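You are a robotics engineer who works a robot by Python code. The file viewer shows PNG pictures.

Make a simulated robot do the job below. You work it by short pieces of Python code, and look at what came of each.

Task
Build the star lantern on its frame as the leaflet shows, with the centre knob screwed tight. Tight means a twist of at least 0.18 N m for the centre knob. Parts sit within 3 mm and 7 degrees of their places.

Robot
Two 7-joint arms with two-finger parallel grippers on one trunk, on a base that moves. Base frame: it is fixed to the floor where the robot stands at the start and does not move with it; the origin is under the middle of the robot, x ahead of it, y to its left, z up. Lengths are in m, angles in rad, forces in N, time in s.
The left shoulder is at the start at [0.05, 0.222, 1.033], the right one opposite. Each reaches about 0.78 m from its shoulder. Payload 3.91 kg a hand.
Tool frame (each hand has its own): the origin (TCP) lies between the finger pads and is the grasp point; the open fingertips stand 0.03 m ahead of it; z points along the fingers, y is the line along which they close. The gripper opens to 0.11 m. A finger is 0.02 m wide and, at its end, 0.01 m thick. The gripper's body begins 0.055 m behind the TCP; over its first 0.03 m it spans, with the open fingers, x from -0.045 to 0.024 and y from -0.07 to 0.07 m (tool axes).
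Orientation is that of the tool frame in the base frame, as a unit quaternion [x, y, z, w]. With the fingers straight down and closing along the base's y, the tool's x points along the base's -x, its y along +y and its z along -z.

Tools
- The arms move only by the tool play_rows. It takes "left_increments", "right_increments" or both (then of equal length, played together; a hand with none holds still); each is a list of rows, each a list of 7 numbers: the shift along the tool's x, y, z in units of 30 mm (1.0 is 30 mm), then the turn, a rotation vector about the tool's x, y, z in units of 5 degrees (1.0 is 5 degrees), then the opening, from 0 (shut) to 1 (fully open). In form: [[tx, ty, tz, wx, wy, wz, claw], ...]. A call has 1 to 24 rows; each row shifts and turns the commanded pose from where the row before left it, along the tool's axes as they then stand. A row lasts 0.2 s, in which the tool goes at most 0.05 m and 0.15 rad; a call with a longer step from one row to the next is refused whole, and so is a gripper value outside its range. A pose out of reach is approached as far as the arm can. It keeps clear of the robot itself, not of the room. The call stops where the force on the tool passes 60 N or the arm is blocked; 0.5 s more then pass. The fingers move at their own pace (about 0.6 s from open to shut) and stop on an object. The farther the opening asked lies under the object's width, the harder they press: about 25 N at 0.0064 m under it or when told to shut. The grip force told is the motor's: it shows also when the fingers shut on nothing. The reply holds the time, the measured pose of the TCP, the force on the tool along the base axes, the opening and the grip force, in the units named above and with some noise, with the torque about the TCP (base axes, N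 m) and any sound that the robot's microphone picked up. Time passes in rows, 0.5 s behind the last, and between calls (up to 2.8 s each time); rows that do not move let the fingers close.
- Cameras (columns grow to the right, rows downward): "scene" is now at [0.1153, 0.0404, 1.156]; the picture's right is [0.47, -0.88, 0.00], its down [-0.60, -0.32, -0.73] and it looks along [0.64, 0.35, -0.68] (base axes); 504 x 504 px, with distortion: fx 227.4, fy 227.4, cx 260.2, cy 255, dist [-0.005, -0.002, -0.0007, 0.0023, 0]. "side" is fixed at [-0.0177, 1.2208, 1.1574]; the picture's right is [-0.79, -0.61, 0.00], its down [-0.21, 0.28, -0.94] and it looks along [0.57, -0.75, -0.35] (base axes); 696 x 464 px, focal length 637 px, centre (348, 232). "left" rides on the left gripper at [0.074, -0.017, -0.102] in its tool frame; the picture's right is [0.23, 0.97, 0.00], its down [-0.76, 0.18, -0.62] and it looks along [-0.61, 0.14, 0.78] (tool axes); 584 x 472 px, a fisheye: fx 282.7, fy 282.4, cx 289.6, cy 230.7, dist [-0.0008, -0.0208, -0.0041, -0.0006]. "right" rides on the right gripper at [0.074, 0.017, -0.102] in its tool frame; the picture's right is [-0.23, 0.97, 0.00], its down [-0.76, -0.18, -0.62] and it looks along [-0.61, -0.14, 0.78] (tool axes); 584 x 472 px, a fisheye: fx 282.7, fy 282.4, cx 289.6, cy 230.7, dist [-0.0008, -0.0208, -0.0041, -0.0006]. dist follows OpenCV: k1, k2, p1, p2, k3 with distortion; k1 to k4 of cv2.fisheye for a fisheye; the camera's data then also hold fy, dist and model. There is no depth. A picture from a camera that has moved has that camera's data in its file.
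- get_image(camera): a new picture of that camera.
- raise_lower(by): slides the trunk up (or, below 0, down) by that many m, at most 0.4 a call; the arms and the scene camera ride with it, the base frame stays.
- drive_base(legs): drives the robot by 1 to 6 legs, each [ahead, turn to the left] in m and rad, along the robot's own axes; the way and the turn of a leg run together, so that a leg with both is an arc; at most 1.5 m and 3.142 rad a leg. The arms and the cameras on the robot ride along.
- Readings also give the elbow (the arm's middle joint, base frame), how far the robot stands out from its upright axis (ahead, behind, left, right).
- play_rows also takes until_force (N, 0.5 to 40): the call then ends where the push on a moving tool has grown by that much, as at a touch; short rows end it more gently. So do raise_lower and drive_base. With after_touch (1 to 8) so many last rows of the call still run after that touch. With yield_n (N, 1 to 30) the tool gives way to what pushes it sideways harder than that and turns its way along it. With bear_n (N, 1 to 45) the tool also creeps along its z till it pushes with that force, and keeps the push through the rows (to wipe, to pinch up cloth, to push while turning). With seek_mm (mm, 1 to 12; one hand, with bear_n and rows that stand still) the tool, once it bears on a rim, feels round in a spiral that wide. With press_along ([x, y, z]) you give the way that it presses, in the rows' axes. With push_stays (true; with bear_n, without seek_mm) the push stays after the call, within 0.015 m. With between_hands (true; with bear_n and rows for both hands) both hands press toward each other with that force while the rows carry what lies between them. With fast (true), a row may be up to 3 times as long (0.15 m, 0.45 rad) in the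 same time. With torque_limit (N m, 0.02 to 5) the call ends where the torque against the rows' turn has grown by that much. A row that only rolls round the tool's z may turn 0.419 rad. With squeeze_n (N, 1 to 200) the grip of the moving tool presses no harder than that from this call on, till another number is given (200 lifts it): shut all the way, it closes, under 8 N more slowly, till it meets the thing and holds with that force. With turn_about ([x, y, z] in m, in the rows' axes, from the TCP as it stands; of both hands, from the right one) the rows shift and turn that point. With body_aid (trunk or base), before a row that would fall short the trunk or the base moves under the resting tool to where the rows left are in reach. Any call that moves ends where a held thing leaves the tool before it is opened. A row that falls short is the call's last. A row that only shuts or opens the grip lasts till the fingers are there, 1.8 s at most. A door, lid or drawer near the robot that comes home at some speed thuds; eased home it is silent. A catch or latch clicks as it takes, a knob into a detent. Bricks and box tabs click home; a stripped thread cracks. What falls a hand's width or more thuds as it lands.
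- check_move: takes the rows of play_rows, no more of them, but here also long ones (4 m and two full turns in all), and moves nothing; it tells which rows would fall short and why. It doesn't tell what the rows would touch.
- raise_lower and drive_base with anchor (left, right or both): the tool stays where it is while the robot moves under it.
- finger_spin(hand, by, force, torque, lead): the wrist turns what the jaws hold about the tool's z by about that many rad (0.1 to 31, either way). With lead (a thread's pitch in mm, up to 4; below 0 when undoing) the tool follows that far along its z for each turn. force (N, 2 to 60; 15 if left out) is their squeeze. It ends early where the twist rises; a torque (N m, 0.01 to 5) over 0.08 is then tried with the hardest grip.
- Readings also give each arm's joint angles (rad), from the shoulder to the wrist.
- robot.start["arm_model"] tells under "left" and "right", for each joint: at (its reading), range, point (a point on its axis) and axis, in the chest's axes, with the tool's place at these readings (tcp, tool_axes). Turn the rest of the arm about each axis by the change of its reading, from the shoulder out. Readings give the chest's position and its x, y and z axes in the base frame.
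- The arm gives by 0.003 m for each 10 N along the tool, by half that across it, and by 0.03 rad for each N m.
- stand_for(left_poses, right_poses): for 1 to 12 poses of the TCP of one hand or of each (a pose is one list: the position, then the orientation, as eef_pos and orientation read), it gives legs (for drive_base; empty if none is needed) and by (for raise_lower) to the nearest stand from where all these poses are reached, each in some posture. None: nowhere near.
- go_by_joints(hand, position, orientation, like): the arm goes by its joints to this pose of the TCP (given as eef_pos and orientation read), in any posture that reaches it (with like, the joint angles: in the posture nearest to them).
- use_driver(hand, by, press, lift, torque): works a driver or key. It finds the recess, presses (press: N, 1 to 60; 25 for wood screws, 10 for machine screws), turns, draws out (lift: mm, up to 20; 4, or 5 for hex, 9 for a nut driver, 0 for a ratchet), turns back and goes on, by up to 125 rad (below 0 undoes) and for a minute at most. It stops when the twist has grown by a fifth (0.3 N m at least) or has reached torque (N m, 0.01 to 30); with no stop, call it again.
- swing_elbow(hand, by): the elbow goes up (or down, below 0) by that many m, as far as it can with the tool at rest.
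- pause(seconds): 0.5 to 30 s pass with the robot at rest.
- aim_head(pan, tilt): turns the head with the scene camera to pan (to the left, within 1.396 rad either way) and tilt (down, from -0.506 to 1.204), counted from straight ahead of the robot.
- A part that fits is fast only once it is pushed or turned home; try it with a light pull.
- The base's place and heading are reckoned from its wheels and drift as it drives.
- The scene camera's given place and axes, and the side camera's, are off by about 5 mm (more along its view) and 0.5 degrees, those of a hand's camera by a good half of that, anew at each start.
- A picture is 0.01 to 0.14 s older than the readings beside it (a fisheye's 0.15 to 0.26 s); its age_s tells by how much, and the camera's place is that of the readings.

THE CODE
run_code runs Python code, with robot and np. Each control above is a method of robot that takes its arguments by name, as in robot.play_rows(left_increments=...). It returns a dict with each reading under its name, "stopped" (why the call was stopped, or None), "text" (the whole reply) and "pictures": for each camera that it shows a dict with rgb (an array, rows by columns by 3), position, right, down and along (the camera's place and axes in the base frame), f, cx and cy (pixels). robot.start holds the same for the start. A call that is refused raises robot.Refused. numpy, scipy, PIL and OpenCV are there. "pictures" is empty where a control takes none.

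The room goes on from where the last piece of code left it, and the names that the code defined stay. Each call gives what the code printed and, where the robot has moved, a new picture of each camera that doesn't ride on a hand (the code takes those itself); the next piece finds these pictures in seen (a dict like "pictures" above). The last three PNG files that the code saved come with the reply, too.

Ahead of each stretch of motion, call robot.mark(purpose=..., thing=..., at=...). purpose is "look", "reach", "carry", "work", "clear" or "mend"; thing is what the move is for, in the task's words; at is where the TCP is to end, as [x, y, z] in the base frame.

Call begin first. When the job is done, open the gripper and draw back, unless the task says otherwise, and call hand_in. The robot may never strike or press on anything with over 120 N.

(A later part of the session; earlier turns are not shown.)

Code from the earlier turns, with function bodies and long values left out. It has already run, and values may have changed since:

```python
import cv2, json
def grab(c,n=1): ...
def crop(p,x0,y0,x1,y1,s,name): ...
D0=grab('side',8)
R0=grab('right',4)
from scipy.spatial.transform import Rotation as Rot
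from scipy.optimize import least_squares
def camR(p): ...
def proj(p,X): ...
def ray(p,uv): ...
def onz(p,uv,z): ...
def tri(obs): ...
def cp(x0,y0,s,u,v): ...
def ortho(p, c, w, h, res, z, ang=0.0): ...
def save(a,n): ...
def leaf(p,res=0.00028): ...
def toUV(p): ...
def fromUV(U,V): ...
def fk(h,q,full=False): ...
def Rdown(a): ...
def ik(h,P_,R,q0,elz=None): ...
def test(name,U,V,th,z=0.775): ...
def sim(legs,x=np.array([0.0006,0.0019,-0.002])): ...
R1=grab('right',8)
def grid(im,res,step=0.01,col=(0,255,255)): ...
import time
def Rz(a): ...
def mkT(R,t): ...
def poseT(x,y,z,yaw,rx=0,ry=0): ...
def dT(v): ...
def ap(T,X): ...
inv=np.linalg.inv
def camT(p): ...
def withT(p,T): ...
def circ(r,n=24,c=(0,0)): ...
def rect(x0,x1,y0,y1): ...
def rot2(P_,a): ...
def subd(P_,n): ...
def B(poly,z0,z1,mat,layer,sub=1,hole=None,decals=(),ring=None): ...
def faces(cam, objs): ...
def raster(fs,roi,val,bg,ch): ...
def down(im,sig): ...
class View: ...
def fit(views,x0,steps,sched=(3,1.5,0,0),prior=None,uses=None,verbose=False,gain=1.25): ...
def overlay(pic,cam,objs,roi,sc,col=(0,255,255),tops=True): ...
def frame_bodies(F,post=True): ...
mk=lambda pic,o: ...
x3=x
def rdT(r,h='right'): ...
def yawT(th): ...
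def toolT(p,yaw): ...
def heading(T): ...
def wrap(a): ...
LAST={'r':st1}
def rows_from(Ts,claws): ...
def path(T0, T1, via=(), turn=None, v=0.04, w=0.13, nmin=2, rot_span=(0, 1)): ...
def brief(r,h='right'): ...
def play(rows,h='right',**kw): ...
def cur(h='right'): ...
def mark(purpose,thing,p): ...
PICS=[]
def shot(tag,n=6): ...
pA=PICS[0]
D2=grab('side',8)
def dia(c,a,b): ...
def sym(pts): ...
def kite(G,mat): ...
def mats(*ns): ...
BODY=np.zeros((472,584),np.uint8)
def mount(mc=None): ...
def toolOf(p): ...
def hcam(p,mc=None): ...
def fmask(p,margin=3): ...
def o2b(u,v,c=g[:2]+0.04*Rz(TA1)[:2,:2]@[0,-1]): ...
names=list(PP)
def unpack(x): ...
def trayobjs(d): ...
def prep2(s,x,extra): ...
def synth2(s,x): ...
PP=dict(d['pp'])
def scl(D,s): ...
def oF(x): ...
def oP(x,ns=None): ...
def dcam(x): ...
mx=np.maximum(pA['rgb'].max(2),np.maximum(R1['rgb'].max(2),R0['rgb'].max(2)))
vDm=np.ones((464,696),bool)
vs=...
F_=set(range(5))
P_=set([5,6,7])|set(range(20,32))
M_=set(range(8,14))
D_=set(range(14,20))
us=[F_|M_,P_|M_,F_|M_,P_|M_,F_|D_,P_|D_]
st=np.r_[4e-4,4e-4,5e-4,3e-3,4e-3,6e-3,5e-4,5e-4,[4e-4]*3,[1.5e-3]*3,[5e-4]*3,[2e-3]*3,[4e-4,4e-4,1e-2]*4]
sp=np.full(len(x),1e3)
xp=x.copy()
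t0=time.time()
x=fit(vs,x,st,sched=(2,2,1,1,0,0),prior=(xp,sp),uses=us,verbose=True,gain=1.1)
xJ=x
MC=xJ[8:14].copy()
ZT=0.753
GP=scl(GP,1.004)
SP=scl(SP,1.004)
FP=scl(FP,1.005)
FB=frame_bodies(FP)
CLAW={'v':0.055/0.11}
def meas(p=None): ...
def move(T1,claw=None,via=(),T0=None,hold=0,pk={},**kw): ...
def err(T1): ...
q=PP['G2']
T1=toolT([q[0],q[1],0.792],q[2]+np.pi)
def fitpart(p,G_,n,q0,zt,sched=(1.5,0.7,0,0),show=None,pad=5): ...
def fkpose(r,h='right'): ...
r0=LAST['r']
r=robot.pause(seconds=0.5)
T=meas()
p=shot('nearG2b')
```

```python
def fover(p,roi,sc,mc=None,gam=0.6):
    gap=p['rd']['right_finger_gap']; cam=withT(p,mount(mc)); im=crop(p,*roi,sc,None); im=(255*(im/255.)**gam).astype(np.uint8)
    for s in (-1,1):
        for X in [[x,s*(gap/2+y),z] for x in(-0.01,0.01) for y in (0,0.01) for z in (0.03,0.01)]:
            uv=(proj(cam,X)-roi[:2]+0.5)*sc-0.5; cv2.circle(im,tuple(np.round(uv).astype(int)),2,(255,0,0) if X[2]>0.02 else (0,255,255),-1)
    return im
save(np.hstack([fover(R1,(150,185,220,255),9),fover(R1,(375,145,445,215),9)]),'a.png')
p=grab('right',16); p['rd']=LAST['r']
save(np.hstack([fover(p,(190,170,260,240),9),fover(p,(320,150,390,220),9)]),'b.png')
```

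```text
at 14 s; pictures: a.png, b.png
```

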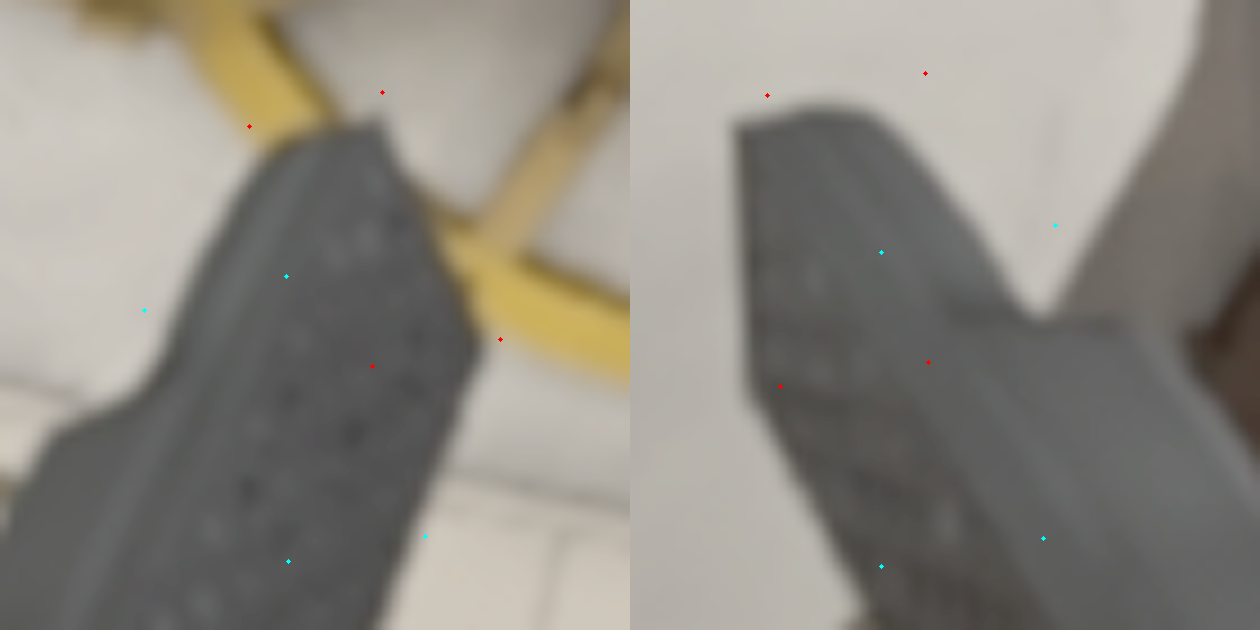

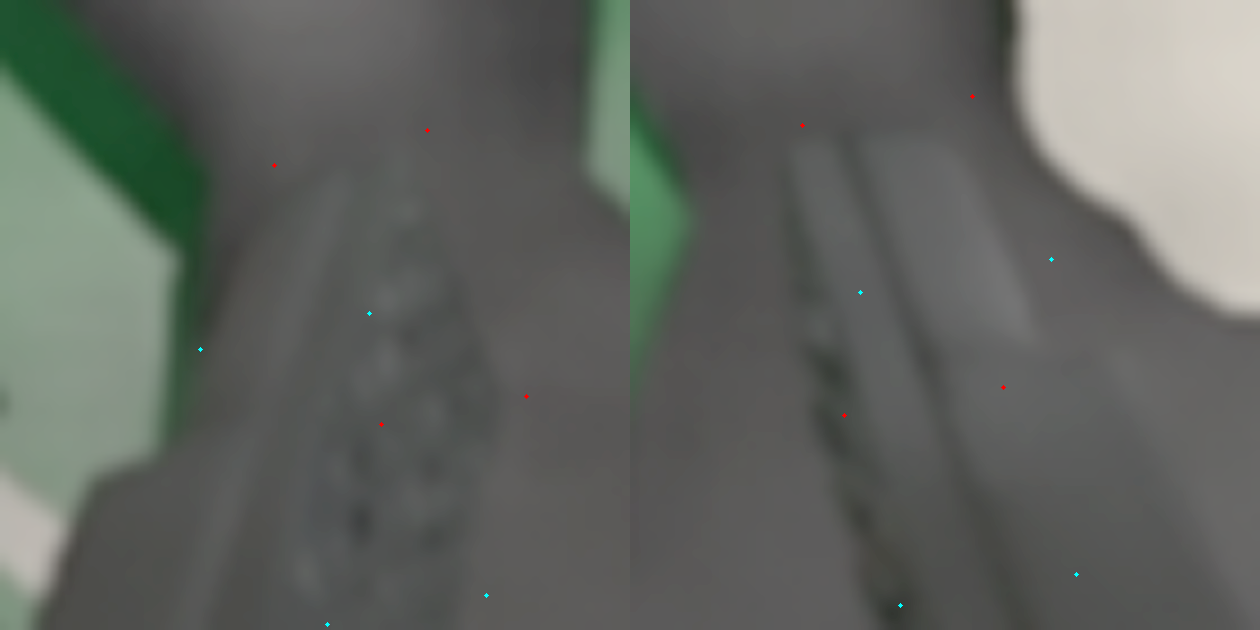

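```python
obs=[(0.1102,-1,1,cp(150,185,9,380,116)),(0.1102,-1,-1,cp(150,185,9,483,348)),(0.1102,1,1,cp(375,145,9,102,120)),(0.1102,1,-1,cp(375,145,9,117,392)),
     (0.0549,-1,-1,cp(190,170,9,502,400)),(0.0549,1,1,cp(320,150,9,159,142)),(0.0549,-1,1,cp(190,170,9,412,148))]
def fres(v):
    cam=withT(R1,mount(np.r_[v[:3],MC[3:]]))
    return np.r_[np.concatenate([proj(cam,[sx*v[3],s*(gp/2+v[4]),0.03])-uv for gp,s,sx,uv in obs]),v[:3]/0.006]
s_=least_squares(fres,[0,0,0,0.01,0],x_scale=1e-3); print(s_.x*1000,s_.fun.round(1))
```

```text
[ 3.5195  1.4061 -3.3112  9.6898  0.852 ] [-0.4 -0.6  0.6 -0.6  0.5 -0.2  0.3  0.   0.2  0.2 -0.7  0.6 -0.4  0.5  0.6  0.2 -0.6]
at 14 s; pictures: none, as the robot has not moved
```

```python
pB=PICS[-1]
x=xJ.copy(); x[4]=x[5]=1; x[8:11]=[0.0032,0.0013,-0.003]; x[2]+=0.003; x[6]+=0.003; x[7]=0.012
sft=toolOf(pA)[:3,:3]@(x[8:11]-xJ[8:11]); x[:2]+=sft[:2]; x[14:17]+=sft
for i in range(4): x[20+3*i:22+3*i]+=sft[:2]
vs2=vs+[View(pB,lambda x:(hcam(pB,x[8:14]),oP(x,['G2','G3','G4'])),1.0,valid=fmask(pB),pad=5)]
st2=st.copy(); st2[8:11]=0; st2[7]=0
x=fit(vs2,x,st2,sched=(1,0.5,0,0),prior=(x.copy(),sp),uses=us+[P_|M_],verbose=True,gain=1.1)
print(x[:8],x[8:14],x[14:20],x[20:].reshape(-1,3),sep='\n'); xJ2=x
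```

```text
1 [13.0, 16.4, 9.0, 9.3, 12.6, 29.0, 19.7] 1.31
0.5 [13.6, 14.1, 10.8, 10.1, 18.0, 35.2, 20.0] 0.61
0 [10.6, 9.9, 10.9, 6.2, 21.7, 39.7, 15.2] 0.42
0 [10.6, 9.6, 10.9, 6.2, 21.5, 39.2, 14.9] 0.52
[ 0.4637  0.7095  0.7495 -1.212   1.0005  0.9986  0.7567  0.012 ]
[ 0.0032  0.0013 -0.003   0.0017 -0.0026 -0.0057]
[-0.0014  0.0025  0.0036 -0.001  -0.0005  0.0087]
[[ 0.5826  0.2797  0.3888]
 [ 0.6092  0.2137  0.3821]
 [ 0.5084  0.2285 -1.0738]
 [ 0.6419  0.1476  0.4238]]
at 14 s; pictures: none, as the robot has not moved
```

```python
MC=xJ2[8:14].copy(); ZT=0.7567; FPOSE=xJ2[:4].copy()
for i,n in enumerate(names): PP[n]=xJ2[20+3*i:23+3*i].copy()
q=PP['G2']; ZG=ZT-0.012+0.0325
T1=toolT([q[0],q[1],ZG],q[2]+np.pi)
r=move(T1,pk=dict(v=0.008),until_force=5); err(T1)
p=shot('atG2'); print(fitpart(p,GP,'G2',q,ZT))
D3=grab('side',8); crop(D3,365,190,435,245,14,'a.png')
if not r['stopped']:
    CLAW['v']=0.0; r=play([[0,0,0,0,0,0,0]]); p=shot('gripG2'); crop(p,170,60,420,290,4,'b.png')
```

```text
t 15.6 p [0.5806 0.2797 0.7751] yaw -157.74 zax [-0.009   0.0043] F [0.3, 1.5, 0.3] M [-0.01, -0.04, -0.03] gap 0.0549 gf 0.1 stop None
    ["right joints allow a turn about the tool's z of: [5.411, -0.524]"]
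   err mm [-1.03  0.05 -0.26] deg [0.13 0.53 0.1 ] | eef-cam [-1.  -0.1 -1.8]
[0.5824 0.28   0.3843]
t 16.6 p [0.5805 0.2797 0.775 ] yaw -157.74 zax [-0.009   0.0043] F [0.1, 0.4, -0.5] M [-0.01, -0.05, -0.03] gap 0.0408 gf 25.0 stop None
    ["right joints allow a turn about the tool's z of: [5.411, -0.524]"]
at 17 s; pictures: scene, side, a.png, b.png
```

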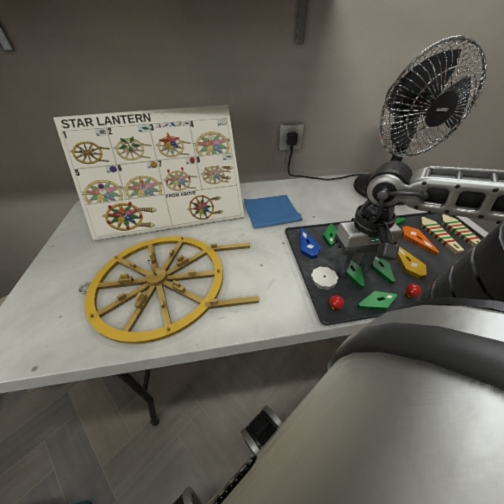

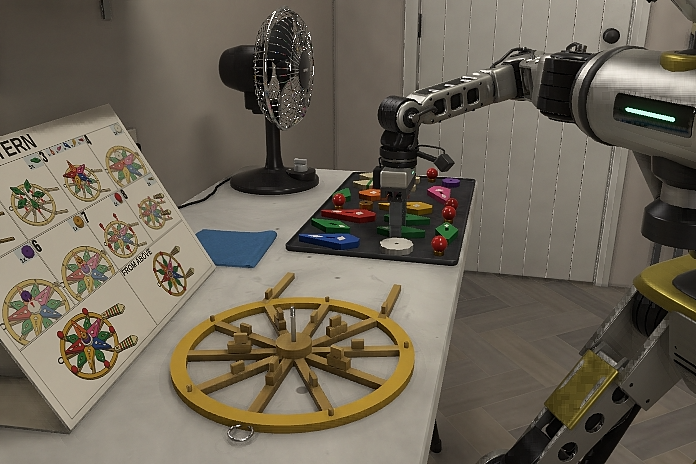

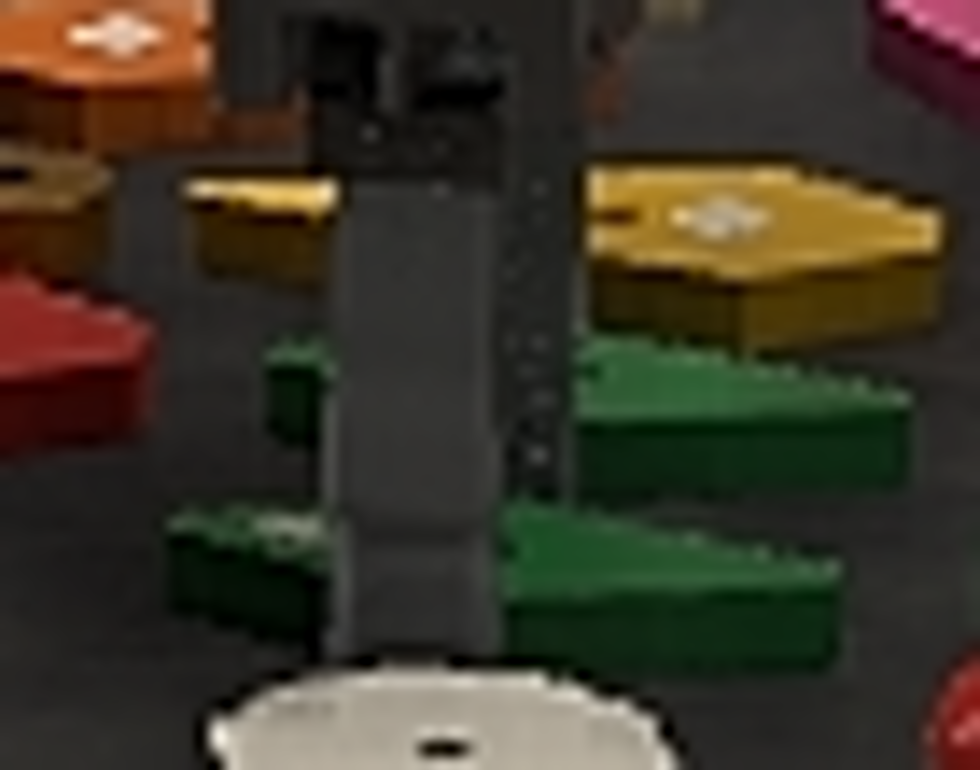

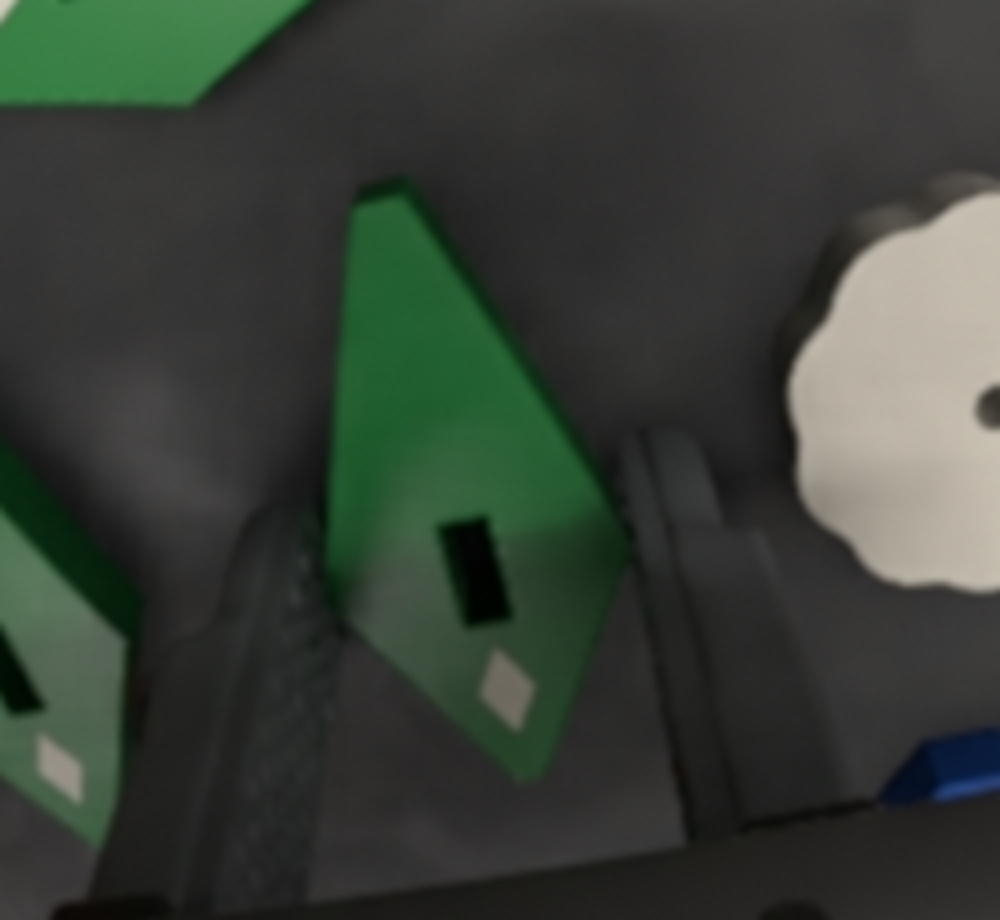

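```python
CR={'R':None}
# commanded attitude, followed through all rows so far (start: straight down)
CR['R']=Rot.from_rotvec([0.0009,0.0038,0]).as_matrix()@Rdown(heading(meas()))
def move(T1,claw=None,via=(),hold=0,pk={},tail=(),claws=None,dry=False,**kw):
    M=meas(); T0=mkT(CR['R'],M[:3,3])
    Ts=path(T0,T1,via,**pk); n=len(Ts)-1; c0=CLAW['v']; c1=c0 if claw is None else claw
    cl=np.linspace(c0,c1,n+1)[1:] if claws is None else claws(Ts[1:])
    rows=rows_from(Ts,cl)+[[0,0,0,0,0,0,c1]]*hold+list(tail)
    if dry: return Ts,rows
    CLAW['v']=rows[-1][6]; r=play(rows,**kw)
    CR['R']=T1[:3,:3].copy() if not r['stopped'] else meas()[:3,:3]
    return r
def arc(p1,z0,z1=None):
    p0=meas()[:3,3]; z1=z0 if z1 is None else z1
    a=[p0[0],p0[1],z0]; b=[p1[0],p1[1],z1]; return [a,a,b,b]
def postclear(Ts,pts):
    c=FPOSE[:2]; top=FPOSE[2]+0.059; best=9
    fing=np.array([[x,y,z] for x in(-0.01,0.01) for y in(-0.04,-0.025,0.025,0.04) for z in (0.03,0.0)]); pts=np.vstack([pts,fing])
    for A,B_ in zip(Ts[:-1],Ts[1:]):
        for t in np.linspace(0,1,6):
            X=ap(A,pts)*(1-t)+ap(B_,pts)*t; best=min(best,np.hypot(np.linalg.norm(X[:,:2]-c,axis=1),np.maximum(X[:,2]-top,0)).min())
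    return round(best*1000,1)
pG=PICS[-1]; qg=fitpart(pG,GP,'G2',PP['G2'],ZT); print(qg)
HAND=inv(toolOf(pG))@poseT(qg[0],qg[1],ZT-0.012,qg[2]); print(HAND)
def seat(i,FPz=None):
    Fp=FPOSE if FPz is None else FPz; a=i*np.pi/5
    return poseT(*Fp)@mkT(Rz(a),[0,0,0])@mkT(np.eye(3),[FP['r%d'%i],0,0.0 if i%2==0 else FP['ph']])
def tool_for(S,dz,H=None):
    # straight-down tool pose that brings the held part's origin over S
    H=HAND if H is None else H
    T=S@inv(H); R=Rdown(heading(T)); return mkT(R,S[:3,3]+[0,0,dz]-R@H[:3,3])
T1=tool_for(seat(2),0.021); print(T1[:3,3],np.rad2deg(heading(T1)))
Ts,rows=move(T1,via=arc(T1[:3,3],0.87),dry=True); print(len(rows),postclear(Ts,ap(HAND,np.c_[subd(kite(GP,'g')[0]['poly'],5),np.zeros(30)])),robot.check_move(right_increments=rows)['text'])
mark('carry','green leaf',tool_for(seat(2),0)[:3,3])
move(T1,via=arc(T1[:3,3],0.87),hold=1); err(T1); print(LAST['r']['right_joint angles'])
p=shot('hoverG2'); crop(p,0,0,584,300,2.6,'a.png')
```

```text
[0.5829 0.28   0.378 ]
[[-0.9999 -0.0125  0.0078 -0.0017]
 [-0.0124  0.9999  0.0057 -0.0005]
 [-0.0078  0.0056 -1.      0.0321]
 [ 0.      0.      0.      1.    ]]
[0.5395 0.7133 0.8026] -176.72738805201251
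15 27.2 every row is in reach
t 19.9 p [0.5374 0.7122 0.802 ] yaw -176.56 zax [-0.0041  0.0039] F [0.4, -0.3, 0.0] M [-0.03, 0.01, 0.02] gap 0.0408 gf 25.1 stop None
    ["right joints allow a turn about the tool's z of: [4.538, -1.396]"]
   err mm [-1.49 -3.16 -0.27] deg [0.25 0.19 0.28] | eef-cam [-0.6  2.  -0.3]
[1.573, 0.461, -1.731, 1.206, -1.508, 1.417, -1.522]
at 20 s; pictures: scene, side, a.png
```

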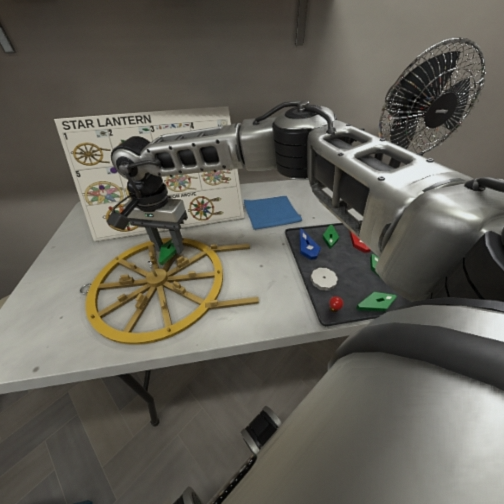

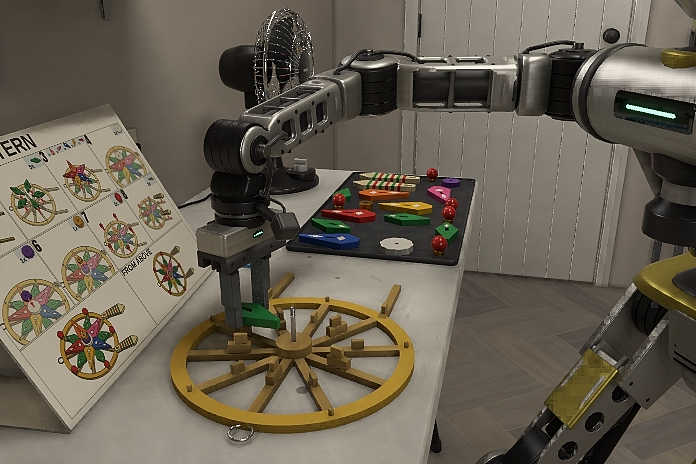

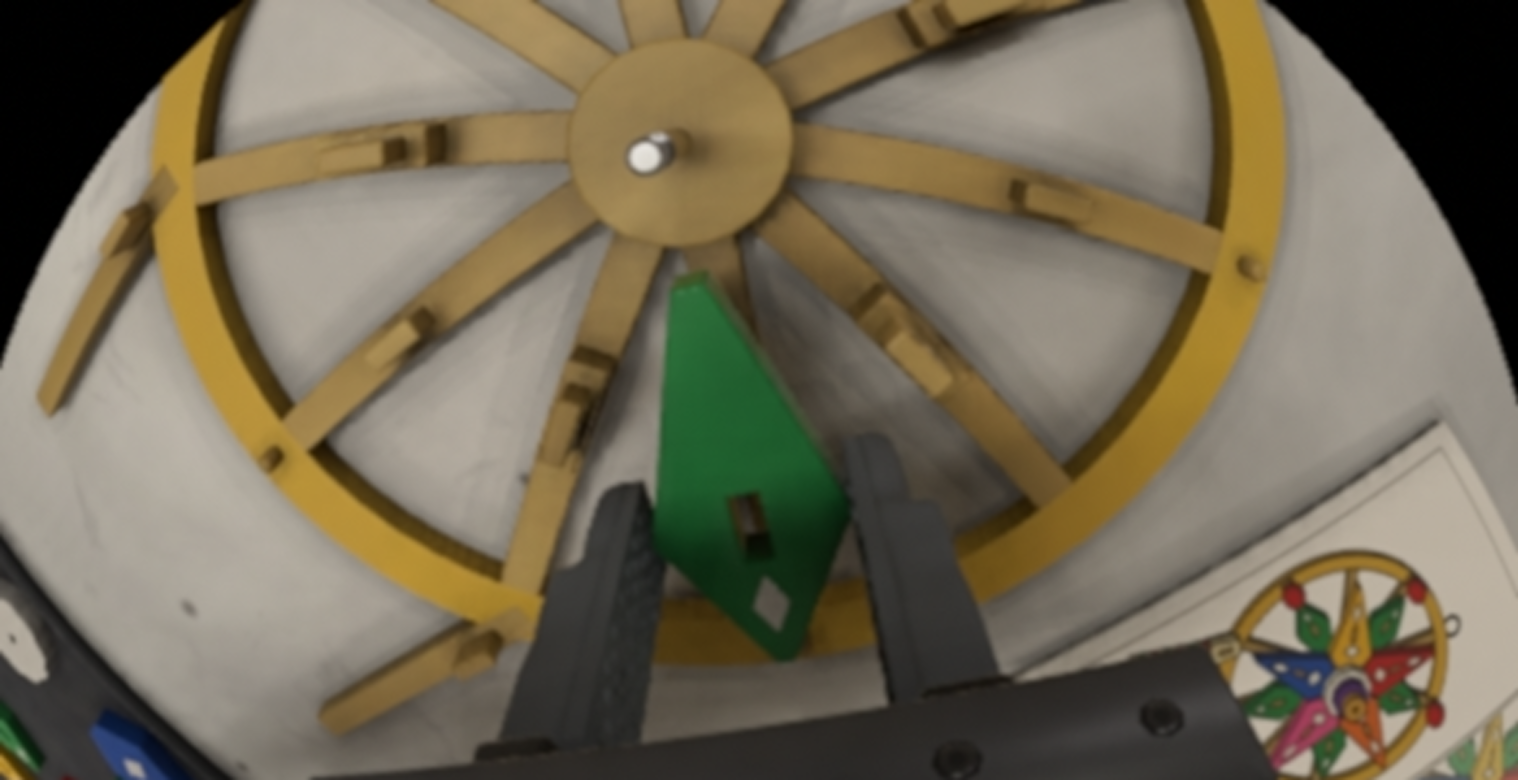

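```python
def objmask(cam,objs,margin):
    m=np.zeros((472,584),np.uint8)
    for l,cs in faces(cam,objs): cv2.fillPoly(m,[np.round(c).astype(np.int32) for c in cs],1)
    return cv2.dilate(m,cv2.getStructuringElement(cv2.MORPH_ELLIPSE,(2*margin+1,2*margin+1)))>0
pH=PICS[-1]; cam=hcam(pH); held=lambda p,H,bs:[(toolOf(p)@H,bs,10)]
gb=kite(GP,'held')
vF=View(pH,lambda x:(cam,[(poseT(*x[:6]),FB,0)]),1.0,valid=fmask(pH)&~objmask(cam,held(pH,HAND,gb),4))
xf=fit([vF],np.r_[FPOSE,0,0],[3e-4,3e-4,0,3e-3,0,0],sched=(3,1.5,0,0),gain=1.1); print(FPOSE,xf,fit.rms)
xf=fit([vF],xf,[3e-4,3e-4,4e-4,3e-3,3e-3,3e-3],sched=(0,0,0),gain=1.1); print(xf,fit.rms)
sk_=['Ri','T','sw','hr','hh','tl','tw','th','pl','pw','ph','sh','pr','prad','pgh','ty','tx1','bw','ttx','ttl','tth','por','poh','gr','str','pq']
def FPof(v):
    F=dict(FP); F.update(zip(sk_,v))
    for i in range(10): F['r%d'%i]=F['gr'] if i%2==0 else F['str']
    for i in range(1,10,2): F['q%d'%i]=F['pq']
    return F
FP.update(gr=FP['r0'],pq=FP['q1']); FP['str']=FP['r1']
print({k:round(FP[k]*1000,1) for k in sk_})
v1=View(pH,lambda x:(cam,[(poseT(*x[:6]),frame_bodies(FPof(x[12:])),0)]),1.0,valid=vF.valid)
v2=View(D0,lambda x:(D0,[(poseT(*x[6:12]),frame_bodies(FPof(x[12:])),0)]),0.45)
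x=np.r_[xf,x3[:6],[FP[k] for k in sk_]]; n=len(x)
x=fit([v1,v2],x,[3e-4,3e-4,4e-4,3e-3,3e-3,3e-3]+[4e-4,4e-4,4e-4,3e-3,3e-3,3e-3]+[4e-4]*len(sk_),sched=(0.5,0,0),uses=[set(range(6))|set(range(12,n)),set(range(6,n))],gain=1.1,verbose=True)
print({k:round(float(v)*1000,1) for k,v in zip(sk_,x[12:])},x[:6]); x4=x
im=v1.show(x,2.6); w=im.shape[1]//3; save(np.vstack([im[:,w:2*w],im[:,2*w:]]),'a.png')
```

```text
[ 0.4637  0.7095  0.7495 -1.212 ] [ 0.4637  0.7097  0.7495 -1.2111  0.      0.    ] [22.5]
[ 0.464   0.7084  0.7467 -1.2104  0.0023  0.0004] [17.3]
{'Ri': 128.8, 'T': 9.7, 'sw': 11.3, 'hr': 21.9, 'hh': 12.1, 'tl': 15.2, 'tw': 5.2, 'th': 12.1, 'pl': 27.1, 'pw': 9.2, 'ph': 12.1, 'sh': 24.1, 'pr': 137.8, 'prad': 2.7, 'pgh': 7.1, 'ty': 84.8, 'tx1': 219.5, 'bw': 10.9, 'ttx': 128.0, 'ttl': 14.7, 'tth': 11.6, 'por': 2.7, 'poh': 58.3, 'gr': 77.6, 'str': 64.1, 'pq': 65.8}
0.5 [18.3, 19.3] 1.18
0 [14.5, 22.7] 0.68
0 [14.2, 22.7] 0.32
{'Ri': 128.7, 'T': 9.8, 'sw': 11.8, 'hr': 21.4, 'hh': 12.2, 'tl': 14.9, 'tw': 5.4, 'th': 11.7, 'pl': 27.1, 'pw': 10.0, 'ph': 12.2, 'sh': 23.9, 'pr': 137.5, 'prad': 3.0, 'pgh': 7.1, 'ty': 84.5, 'tx1': 219.2, 'bw': 11.3, 'ttx': 127.5, 'ttl': 15.1, 'tth': 11.9, 'por': 2.4, 'poh': 58.0, 'gr': 77.5, 'str': 63.7, 'pq': 65.6} [ 0.4641  0.7082  0.7465 -1.2103  0.0033 -0.0004]
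at 20 s; pictures: a.png
```

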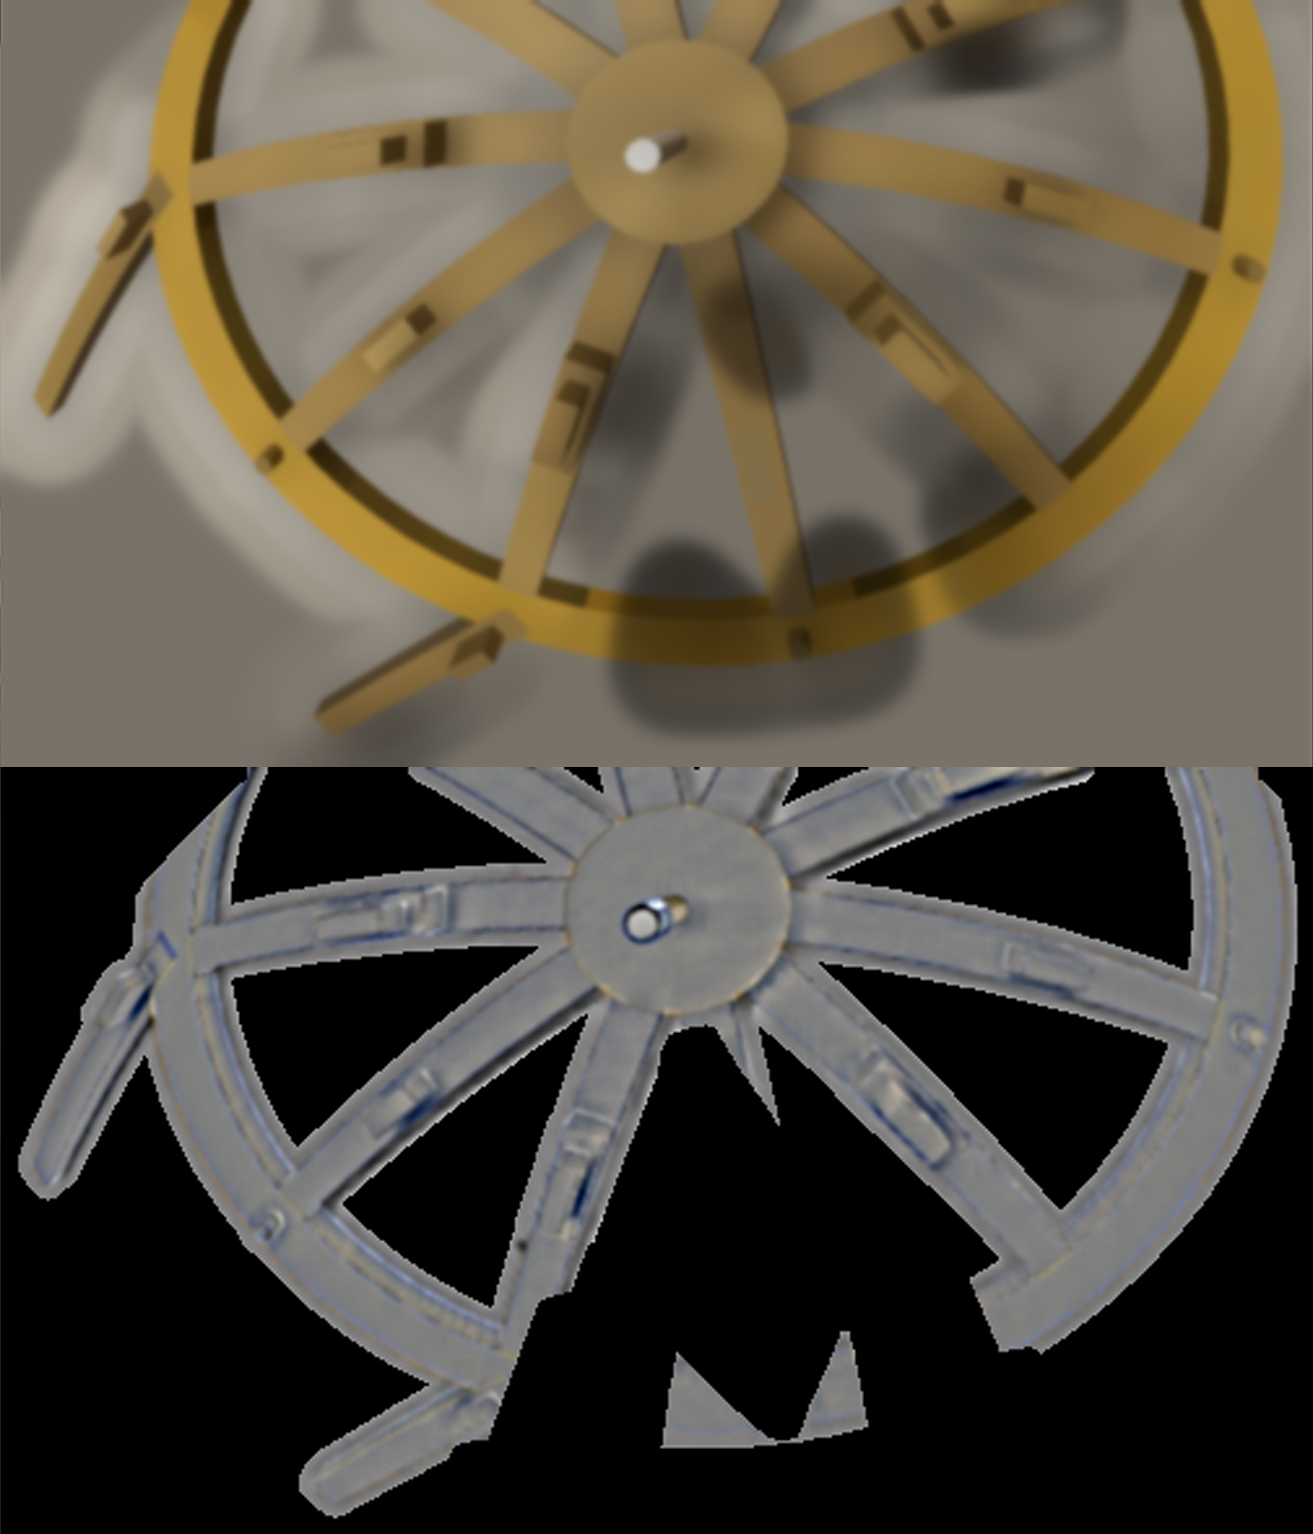

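```python
FP=FPof([float(v) for v in x4[12:]]); FP['por']=0.0026; FB=frame_bodies(FP)
SIDE_F=inv(poseT(*x4[6:12]))@camT(D0)      # side camera in the frame's axes (frame as it lay at the start)
def gmask(cam,Tt,gap,shape,margin=2):
    m=np.zeros(shape,np.uint8)
    bx=[[[x,s*(gap/2+y),z] for x in(-hw,hw) for y in (0,th) for z in (z0,z1)] for s in(-1,1) for (z0,z1,th,hw) in [(0.008,0.030,0.0105,0.0105),(-0.06,0.010,0.017,0.011)]]
    bx.append([[x,y,z] for x in(-0.045,0.026) for y in(-0.07,0.07) for z in(-0.2,-0.04)])
    for X in bx: cv2.fillConvexPoly(m,cv2.convexHull(np.round(proj(cam,ap(Tt,X))).astype(np.int32)),1)
    return cv2.dilate(m,cv2.getStructuringElement(cv2.MORPH_ELLIPSE,(2*margin+1,2*margin+1)))==0
TF=poseT(*x4[:6]); DH=grab('side',8); dc=withT(DH,TF@SIDE_F); Tt=toolOf(pH)
def hb(s): G_=scl(GP,s); G_['t']=0.012; return kite(G_,'held')
def scene(x): return [(TF,FB,0),(Tt@HAND@dT(x[:6]),hb(x[6]),10)]
va=View(pH,lambda x:(cam,scene(x)),1.0,valid=fmask(pH,2),focus=mats('held'),pad=4)
vb=View(DH,lambda x:(dc,scene(x)),0.45,valid=gmask(dc,Tt,0.041,(464,696),1),focus=mats('held'),pad=3,w=3)
def rel(Tp,S): D=inv(S)@Tp; return (D[:3,3]*1000).round(2),np.rad2deg(Rot.from_matrix(D[:3,:3]).as_rotvec()).round(2)
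S=TF@inv(poseT(*FPOSE))@seat(2)
x=fit([va],np.r_[np.zeros(6),1],[3e-4,3e-4,0,0,0,8e-3,0],sched=(1,0,0),gain=1.1); print(x,fit.rms,rel(Tt@HAND@dT(x[:6]),S))
x=fit([va],x,[3e-4,3e-4,5e-4,0.02,0.015,8e-3,0],sched=(0,0,0),gain=1.1); print(x,fit.rms,rel(Tt@HAND@dT(x[:6]),S))
x=fit([va,vb],x,[3e-4,3e-4,5e-4,0.02,0.015,8e-3,8e-3],sched=(1,0,0,0,0),gain=1.1); print(x,fit.rms,rel(Tt@HAND@dT(x[:6]),S)); xh=x
save(va.show(x,4),'a.png'); save(vb.show(x,6),'b.png')
```

```text
[ 0.0003 -0.0001  0.      0.      0.      0.0101  1.    ] [7.3] (array([-1.61, -1.87, 23.43]), array([-0.1 , -0.09,  0.77]))
[ 0.     -0.0003  0.0009 -0.0289 -0.0126  0.0132  1.    ] [6.5] (array([-1.88, -2.04, 24.32]), array([-1.76, -0.81,  0.94]))
[ 0.0016 -0.0005 -0.0017 -0.024  -0.0151  0.0132  1.0215] [6.5, 19.7] (array([-0.27, -2.32, 21.72]), array([-1.47, -0.96,  0.94]))
at 20 s; pictures: a.png, b.png
```

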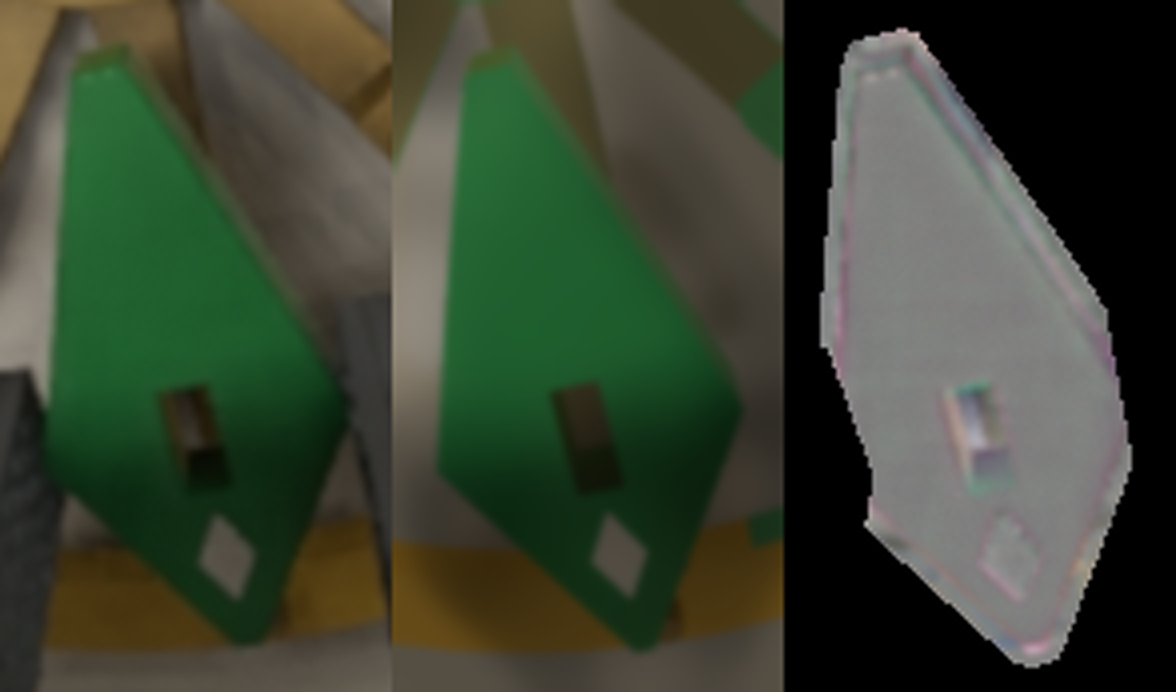

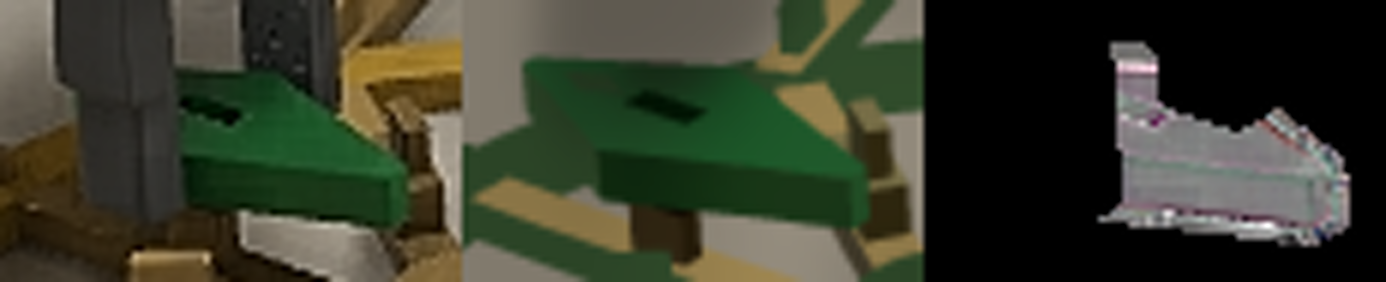

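```python
GP=scl(GP,xh[6]); SP=scl(SP,xh[6]); GP['t']=SP['t']=0.012; gb=kite(GP,'held')
HAND=HAND@dT(np.r_[xh[:3],0,0,xh[5]]); FPOSE=x4[:4].copy(); ZT=0.7541
PLACED=[]   # (pose in the frame's axes, bodies, layer)
def seatF(i): return mkT(Rz(i*np.pi/5),[0,0,0])@mkT(np.eye(3),[FP['r%d'%i],0,0.0 if i%2==0 else FP['ph']])
def world(TF): return [(TF,FB,0)]+[(TF@T,bs,lo) for T,bs,lo in PLACED]
def locate(p,hb=None,H=None,sched=(2,1,0,0),free=True,show=None):
    global FPOSE
    cam=hcam(p); val=fmask(p)
    if hb is not None: val=val&~objmask(cam,[(toolOf(p)@H,hb,10)],5)
    v=View(p,lambda x:(cam,world(poseT(*x))),1.0,valid=val)
    x=fit([v],np.r_[FPOSE,0,0],[3e-4,3e-4,4e-4,3e-3,3e-3*free,3e-3*free],sched=sched,gain=1.1,prior=(np.r_[FPOSE,0,0],[1,1,1,1,2e-3,2e-3]))
    if show:
        im=v.show(x,2); w=im.shape[1]//3; save(np.vstack([im[:,:w],im[:,2*w:]]),show)
    FPOSE=x[:4].copy(); print('   frame',x,fit.rms); return poseT(*x)
def inhand(p,hb,H,TF,side=None,steps=[3e-4,3e-4,0,0,0,8e-3],sched=(1,0,0),show=None,pad=4):
    cam=hcam(p); Tt=toolOf(p); sc=lambda x: world(TF)+[(Tt@H@dT(x),hb,10)]; fo=set(b['mat'] for b in hb)|set(m for b in hb for _,m in b['decals'])
    vs=[View(p,lambda x:(cam,sc(x)),1.0,valid=fmask(p,2),focus=fo,pad=pad)]
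    if side is not None:
        dc=withT(side,TF@SIDE_F); vs.append(View(side,lambda x:(dc,sc(x)),0.45,valid=gmask(dc,Tt,p['rd']['right_finger_gap'],(464,696),1),focus=fo,pad=3,w=3))
    x=fit(vs,np.zeros(6),steps,sched=sched,gain=1.1)
    if show:
        ims=[v.show(x,3 if i==0 else 5) for i,v in enumerate(vs)]; W=max(i.shape[1] for i in ims)
        save(np.vstack([np.pad(i,((0,0),(0,W-i.shape[1]),(0,0))) for i in ims]),show)
    print('   in hand change',(x[:3]*1000).round(2),np.rad2deg(x[3:]).round(2),fit.rms); return H@dT(x)
def aim(p,TF,H,SF,dz,useyaw=True):
    # tool target that puts the part's origin dz over its seat; keeps the commanded tilt
    Tt=toolOf(p); Tp=Tt@H; S=TF@SF; dy=wrap(heading(S)-heading(Tp)) if useyaw else 0.0
    R=Rz(dy)@Tt[:3,:3]; return mkT(Rz(dy)@CR['R'],ap(S,[0,0,dz])-R@H[:3,3])
T1=aim(pH,TF,HAND,seatF(2),0.0145); print(T1[:3,3]-toolOf(pH)[:3,3])
move(T1,pk=dict(v=0.004),hold=1); err(T1)
p=shot('low'); TF=locate(p,gb,HAND); H2=inhand(p,gb,HAND,TF); print(rel(toolOf(p)@H2,TF@seatF(2)))
Dn=grab('side',8); H3=inhand(p,gb,H2,TF,side=Dn,steps=[3e-4,3e-4,5e-4,0,0,8e-3],sched=(0,0,0),show='a.png'); print(rel(toolOf(p)@H3,TF@seatF(2)))
```

```text
[ 0.0002  0.0024 -0.0072]
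t 21.0 p [0.5378 0.7152 0.7933] yaw -177.59 zax [-0.004   0.0019] F [-0.2, 0.1, 0.4] M [0.01, 0.02, -0.05] gap 0.0408 gf 25.1 stop None
    ["right joints allow a turn about the tool's z of: [4.538, -1.396]"]
   err mm [-0.07  1.37 -0.17] deg [0.21 0.26 0.19] | eef-cam [-0.3  1.3 -1.6]
   frame [ 0.4638  0.7103  0.7494 -1.2108  0.0026 -0.0014] [14.7]
   in hand change [0.03 0.24 0.  ] [ 0.    0.   -0.03] [6.1]
(array([ 0.12, -0.43, 11.48]), array([-0.08, -0.03, -0.09]))
   in hand change [-0.46  0.13  0.83] [ 0.    0.   -0.11] [6.1, 29.7]
(array([-0.34, -0.3 , 12.31]), array([-0.08, -0.03, -0.2 ]))
at 21 s; pictures: scene, side, a.png
```

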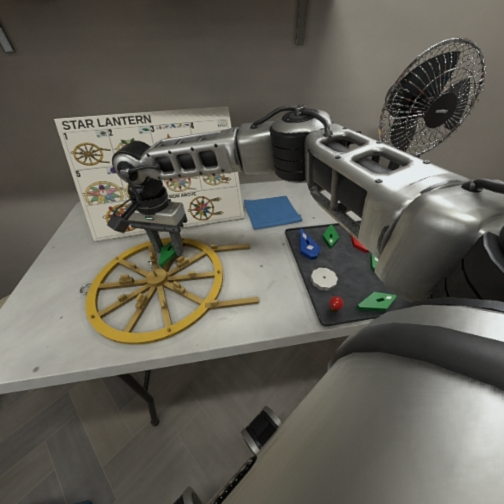

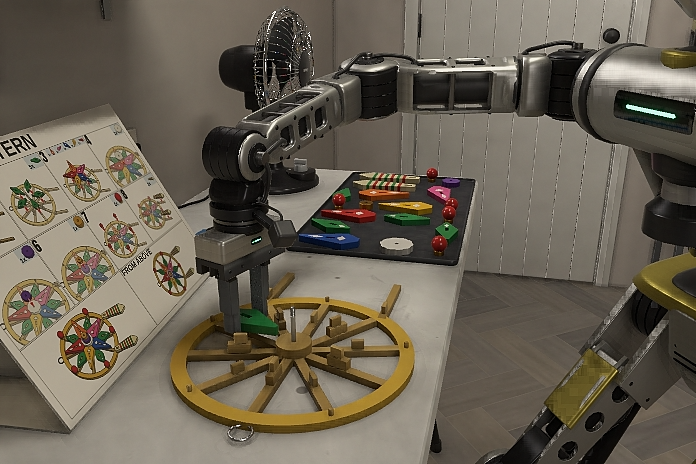

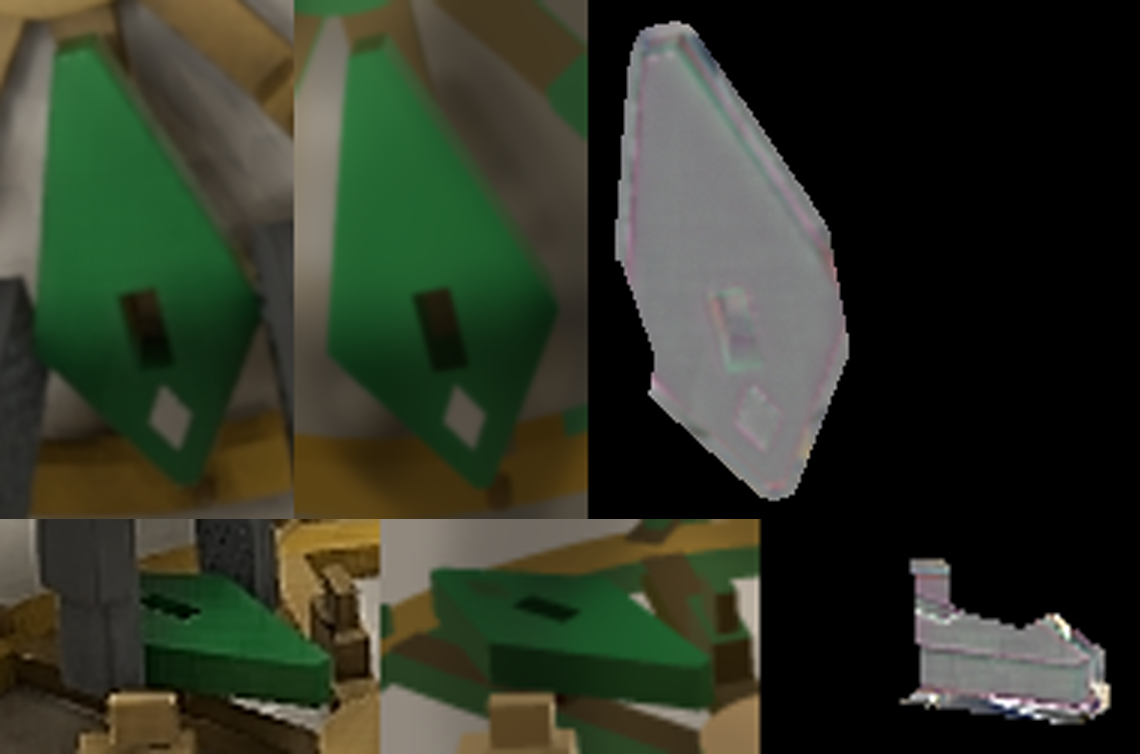

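```python
HAND=H2
mark('work','green leaf',meas()[:3,3]-[0,0,0.012])
T1=aim(p,TF,HAND,seatF(2),-0.002)
r=move(T1,pk=dict(v=0.004),until_force=6); print(r['text'])
p=shot('in'); TF=locate(p,gb,HAND); H2=inhand(p,gb,HAND,TF,show='a.png'); print(rel(toolOf(p)@H2,TF@seatF(2)))
```

```text
t 22.3 p [0.5373 0.7125 0.78  ] yaw -177.25 zax [-0.004   0.0019] F [-0.1, -0.2, -0.3] M [0.01, 0.04, -0.01] gap 0.0408 gf 24.8 stop None
    ["right joints allow a turn about the tool's z of: [4.538, -1.396]"]
clock: 22.3
left_eef_pos: [-0.0751, 0.7779, 1.0595]
left_orientation: [-0.453, 0.891, 0.0, 0.0]
left_ft_force: [-0.7, -0.5, 0.0]
left_torque: [-0.01, -0.02, -0.01]
left_finger_gap: 0.1097
left_gripper_force: 0.0
left_joint angles: [0.574, 2.114, -0.054, 2.098, 2.271, -1.789, 0.429]
left_elbow: [-0.3112, 0.6275, 1.175]
right_eef_pos: [0.5373, 0.7125, 0.78]
right_orientation: [-0.024, 1.0, 0.001, -0.002]
right_ft_force: [-0.1, -0.2, -0.3]
right_torque: [0.01, 0.04, -0.01]
right_finger_gap: 0.0408
right_gripper_force: 24.8
right_joint angles: [1.534, 0.449, -1.74, 1.182, -1.525, 1.382, -1.515]
right_elbow: [0.546, 0.4286, 1.0235]
right joints allow a turn about the tool's z of: [4.538, -1.396]
trunk travel left (down, up): [-0.275, 0.207]
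robot x, y, heading: [0.085, 0.3598, 0.942]
stands out: [0.609, 0.293, 0.55, 0.401]
chest position: [0.0851, 0.3613, 1.0358]
chest axes: [[0.589, 0.8081, 0.0001], [-0.8081, 0.589, 0.0], [-0.0001, -0.0001, 1.0]]
head pan, tilt: [-0.719, 0.782]
   frame [ 0.4624  0.7096  0.7481 -1.2153  0.0003  0.0009] [15.6]
   in hand change [-0.1 -0.   0. ] [ 0.    0.   -0.03] [6.4]
(array([ 1.3 , -0.87, -0.69]), array([-0.03, -0.09,  0.11]))
at 22 s; pictures: scene, side, a.png
```

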